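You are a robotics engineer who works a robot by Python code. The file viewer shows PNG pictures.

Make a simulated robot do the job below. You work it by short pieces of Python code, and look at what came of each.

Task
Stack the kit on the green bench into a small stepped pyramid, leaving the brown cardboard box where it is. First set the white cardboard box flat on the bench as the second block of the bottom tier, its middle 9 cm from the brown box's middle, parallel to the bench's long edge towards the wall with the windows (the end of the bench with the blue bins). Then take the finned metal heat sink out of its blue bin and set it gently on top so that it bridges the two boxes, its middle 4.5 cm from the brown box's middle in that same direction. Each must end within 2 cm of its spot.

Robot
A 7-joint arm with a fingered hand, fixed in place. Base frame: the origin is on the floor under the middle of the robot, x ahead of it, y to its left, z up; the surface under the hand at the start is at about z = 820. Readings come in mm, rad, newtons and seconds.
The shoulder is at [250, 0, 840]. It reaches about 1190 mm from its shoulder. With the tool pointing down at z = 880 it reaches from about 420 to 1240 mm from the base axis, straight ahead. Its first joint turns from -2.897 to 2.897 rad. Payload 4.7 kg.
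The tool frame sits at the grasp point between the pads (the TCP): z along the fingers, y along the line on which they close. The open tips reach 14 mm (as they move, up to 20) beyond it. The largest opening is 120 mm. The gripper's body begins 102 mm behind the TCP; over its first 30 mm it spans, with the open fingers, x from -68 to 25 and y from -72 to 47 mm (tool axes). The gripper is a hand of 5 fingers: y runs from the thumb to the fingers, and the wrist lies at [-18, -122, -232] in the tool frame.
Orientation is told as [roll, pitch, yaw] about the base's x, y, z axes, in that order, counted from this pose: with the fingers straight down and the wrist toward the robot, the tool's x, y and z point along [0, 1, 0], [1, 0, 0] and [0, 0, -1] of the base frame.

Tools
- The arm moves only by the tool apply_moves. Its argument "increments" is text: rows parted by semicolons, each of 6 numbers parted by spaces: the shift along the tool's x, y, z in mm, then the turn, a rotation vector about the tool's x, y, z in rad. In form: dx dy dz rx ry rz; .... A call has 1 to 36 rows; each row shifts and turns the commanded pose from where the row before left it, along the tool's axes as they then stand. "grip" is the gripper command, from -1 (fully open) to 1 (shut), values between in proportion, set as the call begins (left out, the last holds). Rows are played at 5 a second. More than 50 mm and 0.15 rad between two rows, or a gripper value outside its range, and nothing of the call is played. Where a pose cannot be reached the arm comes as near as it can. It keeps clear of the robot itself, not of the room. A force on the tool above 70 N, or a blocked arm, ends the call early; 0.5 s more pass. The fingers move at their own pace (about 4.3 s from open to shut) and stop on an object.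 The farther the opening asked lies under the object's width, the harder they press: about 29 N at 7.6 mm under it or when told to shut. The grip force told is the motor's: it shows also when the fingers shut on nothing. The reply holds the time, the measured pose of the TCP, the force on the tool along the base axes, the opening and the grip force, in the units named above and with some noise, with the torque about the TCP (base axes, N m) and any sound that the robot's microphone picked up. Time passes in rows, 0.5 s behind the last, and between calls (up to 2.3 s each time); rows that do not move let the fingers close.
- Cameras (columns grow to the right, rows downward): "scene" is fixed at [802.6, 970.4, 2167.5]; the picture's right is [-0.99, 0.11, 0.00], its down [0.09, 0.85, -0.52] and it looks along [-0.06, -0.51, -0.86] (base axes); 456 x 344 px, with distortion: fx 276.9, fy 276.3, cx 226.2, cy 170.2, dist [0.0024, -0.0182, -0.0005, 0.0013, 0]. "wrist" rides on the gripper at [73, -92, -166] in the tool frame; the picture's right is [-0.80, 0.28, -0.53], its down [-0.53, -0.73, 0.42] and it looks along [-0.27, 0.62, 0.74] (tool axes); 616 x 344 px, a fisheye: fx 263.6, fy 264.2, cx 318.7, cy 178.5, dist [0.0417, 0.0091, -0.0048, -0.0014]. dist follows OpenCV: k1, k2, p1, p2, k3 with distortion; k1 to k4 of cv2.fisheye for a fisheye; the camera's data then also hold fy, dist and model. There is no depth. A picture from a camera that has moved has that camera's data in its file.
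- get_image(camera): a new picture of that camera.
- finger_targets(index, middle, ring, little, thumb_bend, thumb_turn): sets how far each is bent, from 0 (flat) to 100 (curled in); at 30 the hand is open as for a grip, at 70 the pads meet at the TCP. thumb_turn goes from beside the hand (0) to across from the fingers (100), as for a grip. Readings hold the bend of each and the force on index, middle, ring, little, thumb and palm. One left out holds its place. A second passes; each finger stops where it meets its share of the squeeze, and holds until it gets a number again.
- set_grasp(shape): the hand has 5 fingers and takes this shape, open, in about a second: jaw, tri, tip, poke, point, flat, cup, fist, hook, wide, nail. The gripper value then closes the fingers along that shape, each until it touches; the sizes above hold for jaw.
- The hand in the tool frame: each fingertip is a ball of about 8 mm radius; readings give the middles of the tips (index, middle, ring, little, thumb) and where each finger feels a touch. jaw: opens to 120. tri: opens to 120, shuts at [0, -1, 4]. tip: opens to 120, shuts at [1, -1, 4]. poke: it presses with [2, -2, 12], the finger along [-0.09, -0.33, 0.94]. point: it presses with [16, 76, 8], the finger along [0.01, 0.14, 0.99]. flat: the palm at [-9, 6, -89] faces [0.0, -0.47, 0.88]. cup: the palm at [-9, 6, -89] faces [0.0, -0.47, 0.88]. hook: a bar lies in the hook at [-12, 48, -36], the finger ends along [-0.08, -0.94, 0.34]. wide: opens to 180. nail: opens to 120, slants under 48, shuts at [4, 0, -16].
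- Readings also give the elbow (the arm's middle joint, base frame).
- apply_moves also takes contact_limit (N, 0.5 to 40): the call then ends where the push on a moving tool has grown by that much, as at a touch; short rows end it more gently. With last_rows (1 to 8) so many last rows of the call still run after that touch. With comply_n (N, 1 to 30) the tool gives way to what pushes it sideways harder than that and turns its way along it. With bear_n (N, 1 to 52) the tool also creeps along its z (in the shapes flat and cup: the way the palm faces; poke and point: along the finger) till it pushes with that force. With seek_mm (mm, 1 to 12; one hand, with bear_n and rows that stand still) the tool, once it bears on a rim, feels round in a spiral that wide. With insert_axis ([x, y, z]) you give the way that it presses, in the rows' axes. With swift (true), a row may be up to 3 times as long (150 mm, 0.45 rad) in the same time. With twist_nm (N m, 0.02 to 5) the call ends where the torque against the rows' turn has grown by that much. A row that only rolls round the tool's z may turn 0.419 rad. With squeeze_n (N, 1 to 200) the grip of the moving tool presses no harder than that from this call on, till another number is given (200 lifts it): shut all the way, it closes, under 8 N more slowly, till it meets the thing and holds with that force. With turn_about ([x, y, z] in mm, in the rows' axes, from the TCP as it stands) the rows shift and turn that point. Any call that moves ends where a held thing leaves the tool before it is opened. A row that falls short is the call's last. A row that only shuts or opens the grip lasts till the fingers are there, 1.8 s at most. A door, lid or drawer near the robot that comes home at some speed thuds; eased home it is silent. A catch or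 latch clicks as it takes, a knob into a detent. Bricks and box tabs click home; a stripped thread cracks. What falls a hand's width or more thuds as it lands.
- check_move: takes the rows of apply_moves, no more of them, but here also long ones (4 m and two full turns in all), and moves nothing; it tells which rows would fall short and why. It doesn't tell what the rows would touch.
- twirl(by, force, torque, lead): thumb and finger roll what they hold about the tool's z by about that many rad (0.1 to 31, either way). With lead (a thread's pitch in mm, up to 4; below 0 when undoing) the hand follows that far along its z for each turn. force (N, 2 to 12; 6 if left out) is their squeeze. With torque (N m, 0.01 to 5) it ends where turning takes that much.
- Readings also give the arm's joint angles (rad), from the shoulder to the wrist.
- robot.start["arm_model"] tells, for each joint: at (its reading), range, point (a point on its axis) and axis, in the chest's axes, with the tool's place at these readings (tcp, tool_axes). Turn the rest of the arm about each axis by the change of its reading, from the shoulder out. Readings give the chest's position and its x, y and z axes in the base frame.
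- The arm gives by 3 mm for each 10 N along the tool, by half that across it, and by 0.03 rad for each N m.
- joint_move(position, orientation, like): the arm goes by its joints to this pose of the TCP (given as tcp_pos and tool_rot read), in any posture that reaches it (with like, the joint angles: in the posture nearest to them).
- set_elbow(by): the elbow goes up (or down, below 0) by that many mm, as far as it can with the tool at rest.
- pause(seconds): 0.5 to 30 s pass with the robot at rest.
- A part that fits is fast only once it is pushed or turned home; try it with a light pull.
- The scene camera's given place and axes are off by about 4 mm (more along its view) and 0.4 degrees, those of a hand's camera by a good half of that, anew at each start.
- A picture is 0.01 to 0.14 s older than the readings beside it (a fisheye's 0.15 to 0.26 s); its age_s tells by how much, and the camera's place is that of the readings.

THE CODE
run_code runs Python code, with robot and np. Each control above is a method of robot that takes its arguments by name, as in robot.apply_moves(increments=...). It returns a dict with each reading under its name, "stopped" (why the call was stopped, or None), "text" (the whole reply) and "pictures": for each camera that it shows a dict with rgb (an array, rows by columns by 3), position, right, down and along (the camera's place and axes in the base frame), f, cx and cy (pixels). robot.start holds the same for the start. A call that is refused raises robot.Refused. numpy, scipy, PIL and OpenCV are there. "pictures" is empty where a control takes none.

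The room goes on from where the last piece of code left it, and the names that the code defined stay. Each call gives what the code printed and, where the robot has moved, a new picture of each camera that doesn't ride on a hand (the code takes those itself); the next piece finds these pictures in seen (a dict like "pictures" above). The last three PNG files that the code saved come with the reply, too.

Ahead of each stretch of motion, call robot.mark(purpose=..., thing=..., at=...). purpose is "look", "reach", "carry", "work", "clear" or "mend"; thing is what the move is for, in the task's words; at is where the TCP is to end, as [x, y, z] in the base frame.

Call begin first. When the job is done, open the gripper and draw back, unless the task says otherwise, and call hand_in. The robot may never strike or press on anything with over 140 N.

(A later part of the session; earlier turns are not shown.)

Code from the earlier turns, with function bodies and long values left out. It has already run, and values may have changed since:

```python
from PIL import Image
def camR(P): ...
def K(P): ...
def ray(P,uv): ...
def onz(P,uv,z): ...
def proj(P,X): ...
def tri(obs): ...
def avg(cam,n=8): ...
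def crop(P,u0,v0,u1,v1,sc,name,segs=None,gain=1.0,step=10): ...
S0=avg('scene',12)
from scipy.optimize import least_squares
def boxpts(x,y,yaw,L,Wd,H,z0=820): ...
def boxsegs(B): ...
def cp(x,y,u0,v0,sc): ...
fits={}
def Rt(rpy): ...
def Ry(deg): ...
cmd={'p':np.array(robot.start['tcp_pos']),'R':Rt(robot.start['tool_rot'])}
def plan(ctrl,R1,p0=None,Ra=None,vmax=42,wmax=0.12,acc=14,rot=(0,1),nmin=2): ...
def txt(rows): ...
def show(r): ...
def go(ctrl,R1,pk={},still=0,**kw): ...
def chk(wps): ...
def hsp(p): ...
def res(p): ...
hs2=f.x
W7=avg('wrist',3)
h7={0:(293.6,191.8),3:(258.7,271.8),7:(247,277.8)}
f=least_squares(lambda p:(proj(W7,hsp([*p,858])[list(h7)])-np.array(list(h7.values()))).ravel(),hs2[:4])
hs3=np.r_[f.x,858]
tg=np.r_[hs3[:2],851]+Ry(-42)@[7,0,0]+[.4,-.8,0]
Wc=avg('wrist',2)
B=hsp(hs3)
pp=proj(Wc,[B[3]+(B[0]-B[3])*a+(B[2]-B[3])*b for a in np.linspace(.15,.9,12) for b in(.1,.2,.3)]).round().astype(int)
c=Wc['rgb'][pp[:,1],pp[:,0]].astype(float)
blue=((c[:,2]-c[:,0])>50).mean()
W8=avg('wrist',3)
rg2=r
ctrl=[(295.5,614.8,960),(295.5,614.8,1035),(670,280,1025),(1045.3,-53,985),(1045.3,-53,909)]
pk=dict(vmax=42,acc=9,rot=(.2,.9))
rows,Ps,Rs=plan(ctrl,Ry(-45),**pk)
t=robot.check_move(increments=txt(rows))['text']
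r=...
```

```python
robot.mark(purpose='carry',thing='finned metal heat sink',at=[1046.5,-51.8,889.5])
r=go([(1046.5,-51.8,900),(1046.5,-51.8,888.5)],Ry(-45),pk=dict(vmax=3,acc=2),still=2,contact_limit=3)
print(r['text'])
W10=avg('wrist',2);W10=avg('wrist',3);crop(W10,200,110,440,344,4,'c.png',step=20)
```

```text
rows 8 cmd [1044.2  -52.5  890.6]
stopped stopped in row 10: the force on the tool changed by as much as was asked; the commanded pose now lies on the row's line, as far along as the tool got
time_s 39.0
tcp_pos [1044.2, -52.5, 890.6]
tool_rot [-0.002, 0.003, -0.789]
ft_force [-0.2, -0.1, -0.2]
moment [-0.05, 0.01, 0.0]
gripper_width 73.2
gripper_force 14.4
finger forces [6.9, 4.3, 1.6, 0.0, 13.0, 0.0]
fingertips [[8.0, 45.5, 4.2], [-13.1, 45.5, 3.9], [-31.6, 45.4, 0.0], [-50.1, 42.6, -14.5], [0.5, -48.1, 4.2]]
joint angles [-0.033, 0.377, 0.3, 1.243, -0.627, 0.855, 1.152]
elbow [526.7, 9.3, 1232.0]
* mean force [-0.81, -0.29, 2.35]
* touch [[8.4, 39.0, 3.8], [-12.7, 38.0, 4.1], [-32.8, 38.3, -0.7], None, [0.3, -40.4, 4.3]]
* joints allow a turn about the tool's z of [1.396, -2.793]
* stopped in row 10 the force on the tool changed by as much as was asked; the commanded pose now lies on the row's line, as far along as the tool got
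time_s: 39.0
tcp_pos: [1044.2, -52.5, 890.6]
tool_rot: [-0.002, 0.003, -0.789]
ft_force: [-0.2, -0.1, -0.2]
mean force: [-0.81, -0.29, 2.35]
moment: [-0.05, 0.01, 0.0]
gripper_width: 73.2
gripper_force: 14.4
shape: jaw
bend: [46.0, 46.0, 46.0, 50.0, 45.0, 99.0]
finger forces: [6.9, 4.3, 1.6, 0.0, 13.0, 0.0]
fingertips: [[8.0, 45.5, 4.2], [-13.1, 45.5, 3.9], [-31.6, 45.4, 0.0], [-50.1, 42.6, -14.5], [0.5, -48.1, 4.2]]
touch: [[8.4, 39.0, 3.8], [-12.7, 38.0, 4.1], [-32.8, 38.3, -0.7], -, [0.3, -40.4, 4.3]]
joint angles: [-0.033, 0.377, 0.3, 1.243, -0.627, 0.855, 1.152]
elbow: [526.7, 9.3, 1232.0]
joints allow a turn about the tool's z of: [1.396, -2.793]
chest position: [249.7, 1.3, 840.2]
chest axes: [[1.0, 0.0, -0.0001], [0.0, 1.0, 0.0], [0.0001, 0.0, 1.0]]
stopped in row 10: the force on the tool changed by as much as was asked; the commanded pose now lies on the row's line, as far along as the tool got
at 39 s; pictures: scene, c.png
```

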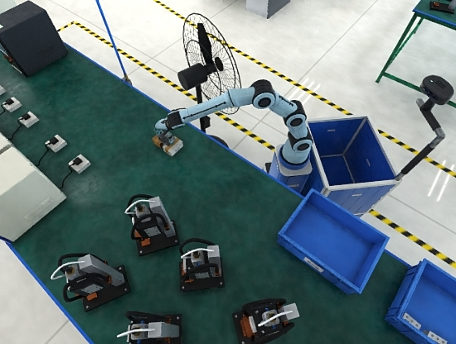

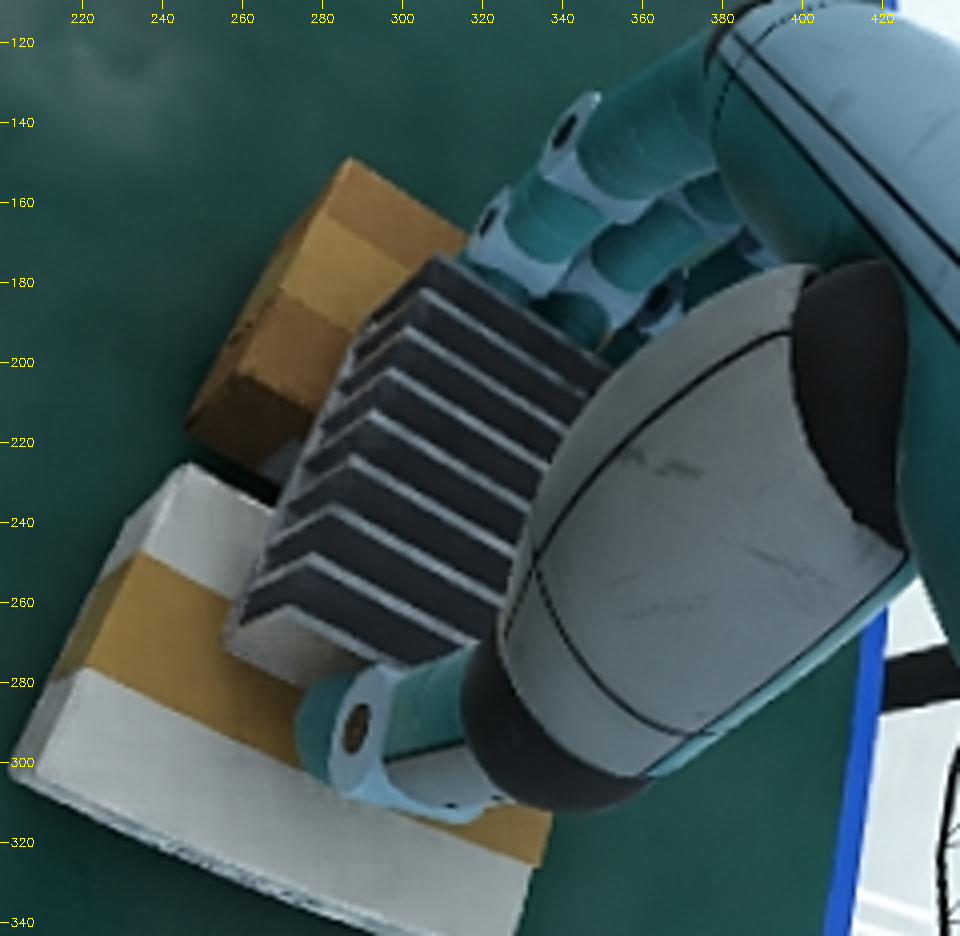

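```python
robot.mark(purpose='clear',thing='finned metal heat sink',at=[1010,-75,1040])
r=robot.apply_moves(increments=txt([np.zeros(6)]),grip=-0.7);print(r['gripper_width'],r['finger forces'])
if r['gripper_width']>95:
    p=cmd['p'].copy()
    r=go([(p[0],p[1],980),(1010,-75,1040)],cmd['R'],pk=dict(vmax=36,acc=10),grip=-1)
W11=avg('wrist',2);W11=avg('wrist',4);S11=avg('scene',10)
crop(W11,0,0,616,344,2,'w.png',step=50)
crop(W11,170,170,300,310,8,'c.png')
sg=boxsegs(boxpts(*fits['br']))+boxsegs(boxpts(1012.9,-27.2,np.pi/4,100,65,45))+boxsegs(boxpts(1044.7,-59,-np.pi/4,80,60,33,865))
Image.fromarray(np.hstack([crop(S11,145,118,190,163,14,None),crop(S11,145,118,190,163,14,None,segs=sg)])).save('a.png')
```

```text
101.7 [0.0, 0.0, 0.0, 0.0, 0.1, 0.0]
rows 8 cmd [1010.  -75. 1040.]
stopped None
time_s 42.7
tcp_pos [1009.6, -74.4, 1040.2]
tool_rot [-0.002, 0.003, -0.789]
ft_force [-0.4, -0.2, 0.8]
moment [-0.01, 0.04, 0.03]
gripper_width 118.1
gripper_force 0.0
finger forces [0.1, 0.0, 0.0, 0.0, 0.0, 0.0]
fingertips [[8.4, 68.4, 4.0], [-13.2, 68.0, 4.7], [-31.9, 69.0, -0.2], [-51.0, 66.8, -22.1], [-0.5, -69.5, 2.5]]
joint angles [-0.002, 0.311, 0.183, 1.164, -0.513, 1.061, 0.948]
elbow [479.6, -2.0, 1266.3]
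* joints allow a turn about the tool's z of [1.222, -2.443]
at 43 s; pictures: scene, w.png, c.png, a.png
```

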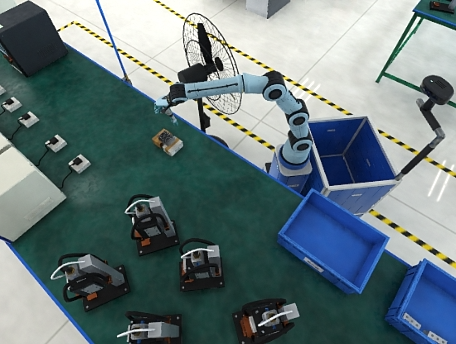

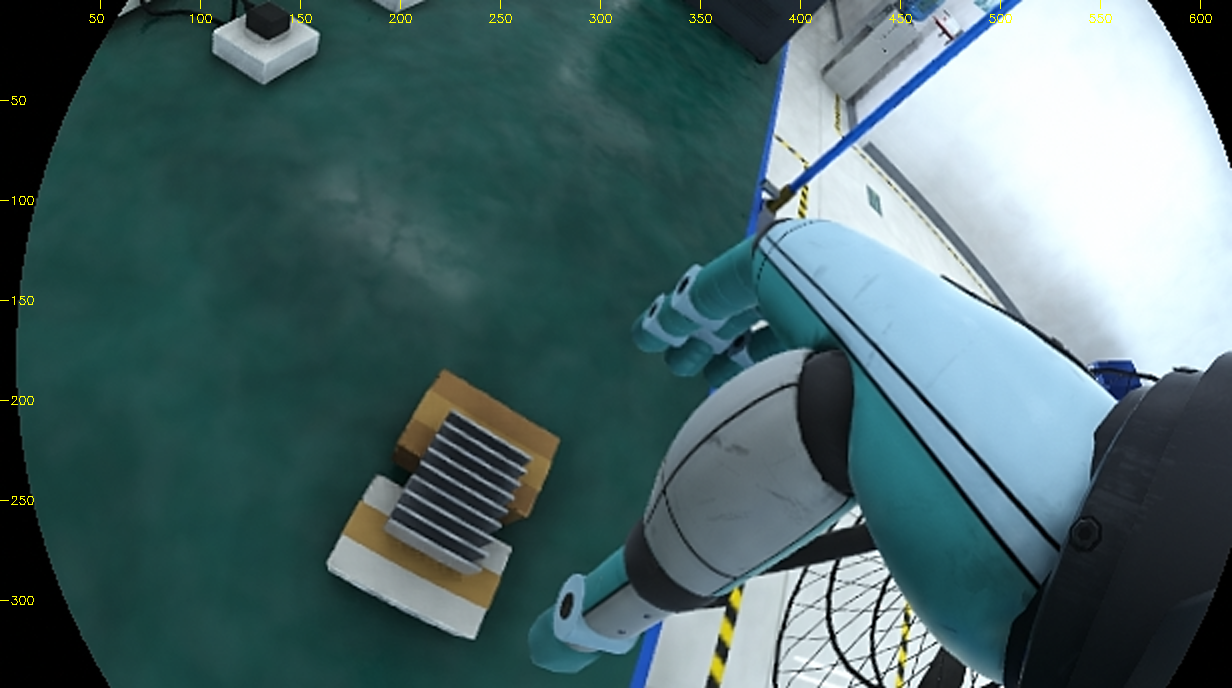

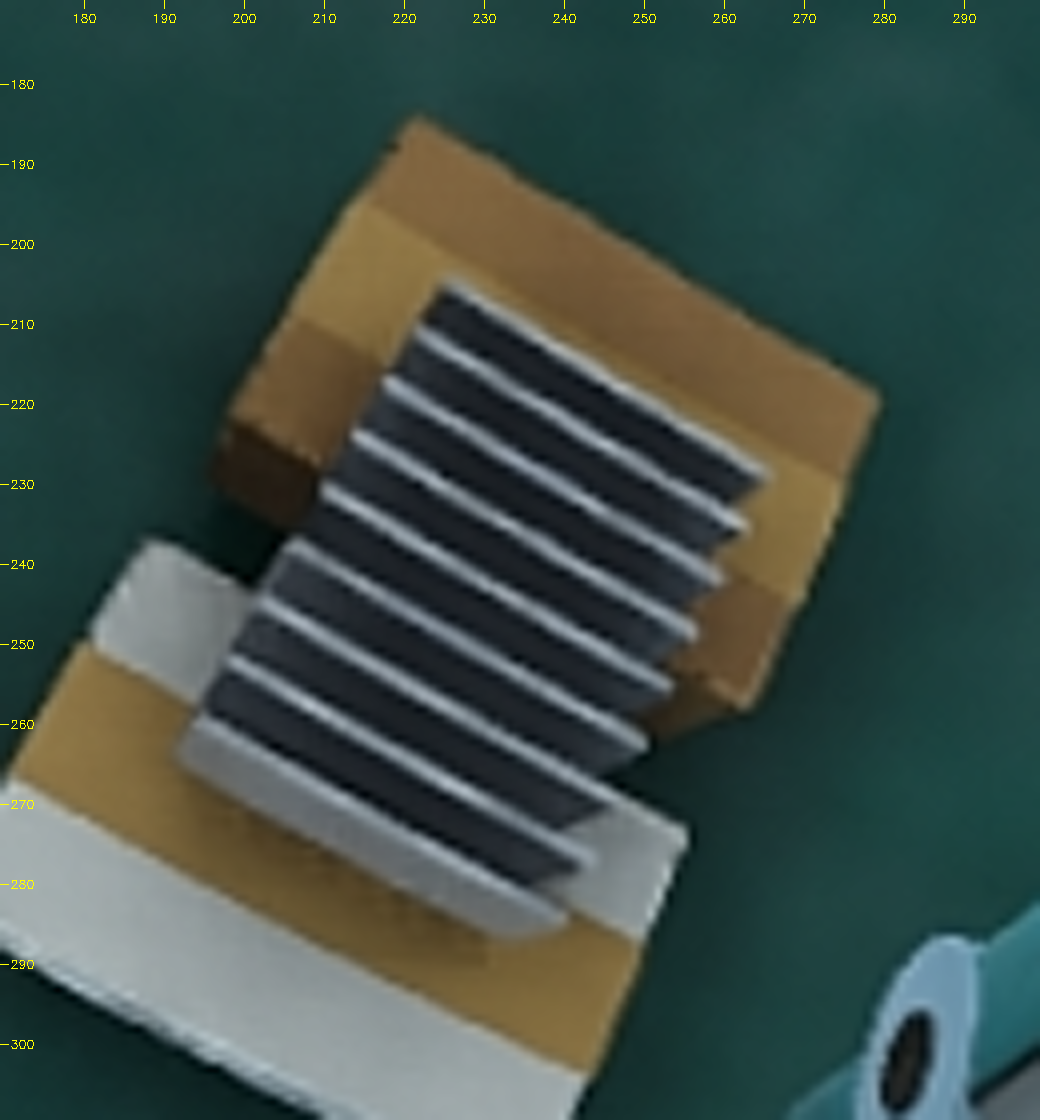

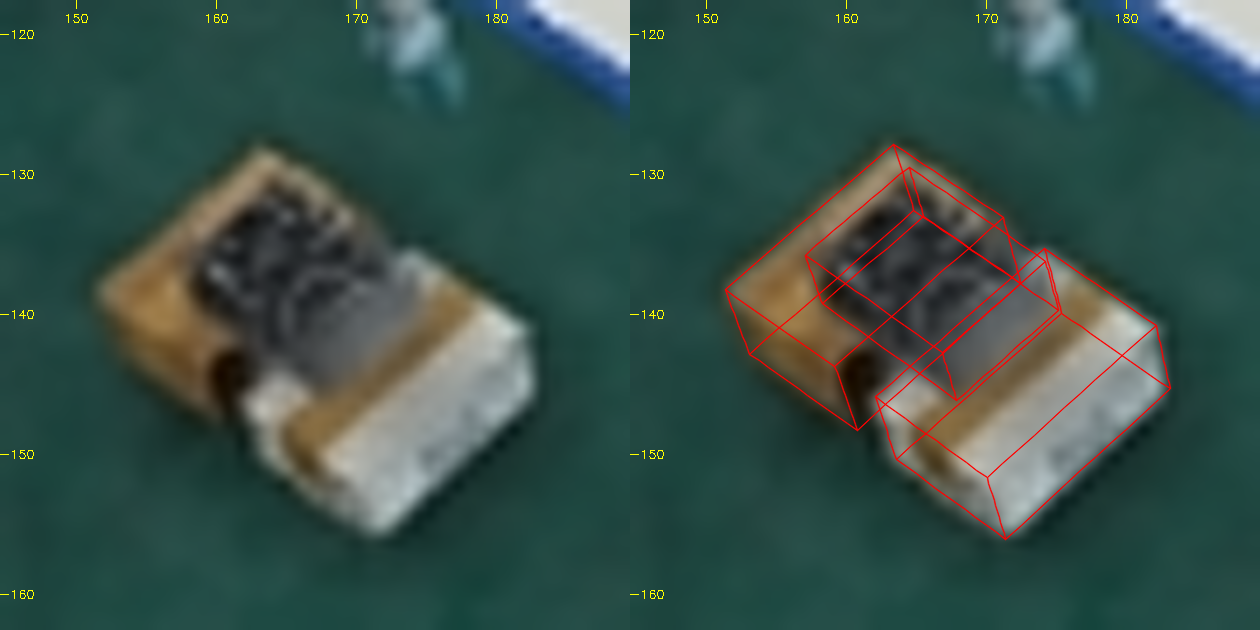

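```python
b=onz(W11,[(221.5,183.3),(280,219),(263,258.5),(197.8,221)],865).mean(0)
w_=onz(W11,[(188,236.3),(256,273.5),(237,318.5),(163.5,282)],865).mean(0)
h=onz(W11,[(225.5,203.5),(266,228.5),(240.5,284.5),(194,259.5)],897).mean(0)
e=np.array([[-1,1,0],[1,1,0]])/2**.5
print('white along/across',e@(w_-b),'heat sink',e@(h-b))
d=np.abs(S11['rgb'].astype(float)-S0['rgb']).max(2)
Image.fromarray(np.clip(d*3,0,255).astype(np.uint8)).resize((912,688)).save('d.png')
```

```text
white along/across [89.16  0.85] heat sink [45.48  1.08]
at 43 s; pictures: d.png
```

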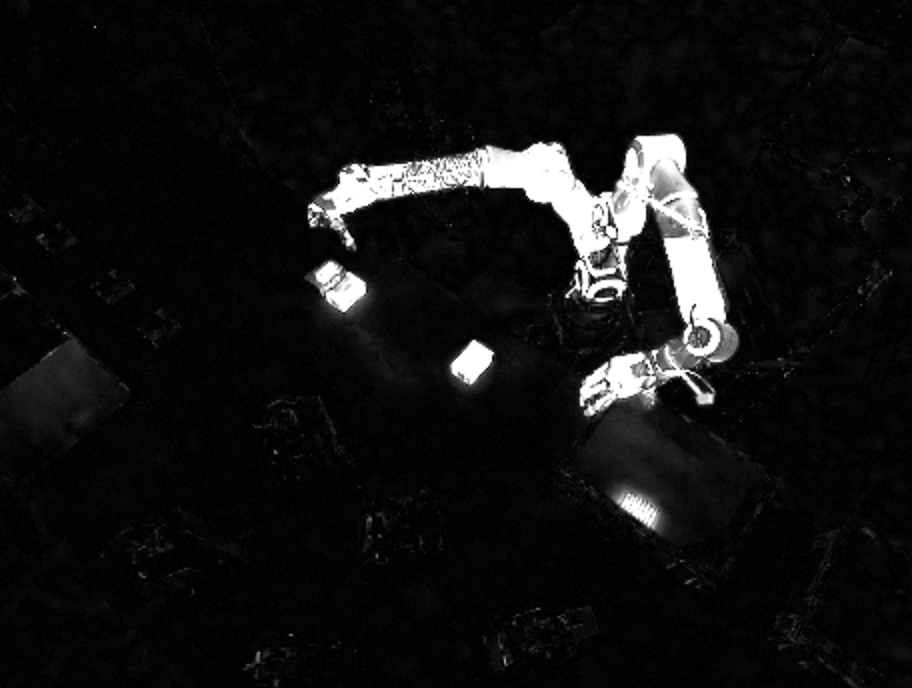

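Request:
hand_in()

```text
Handed in.
```

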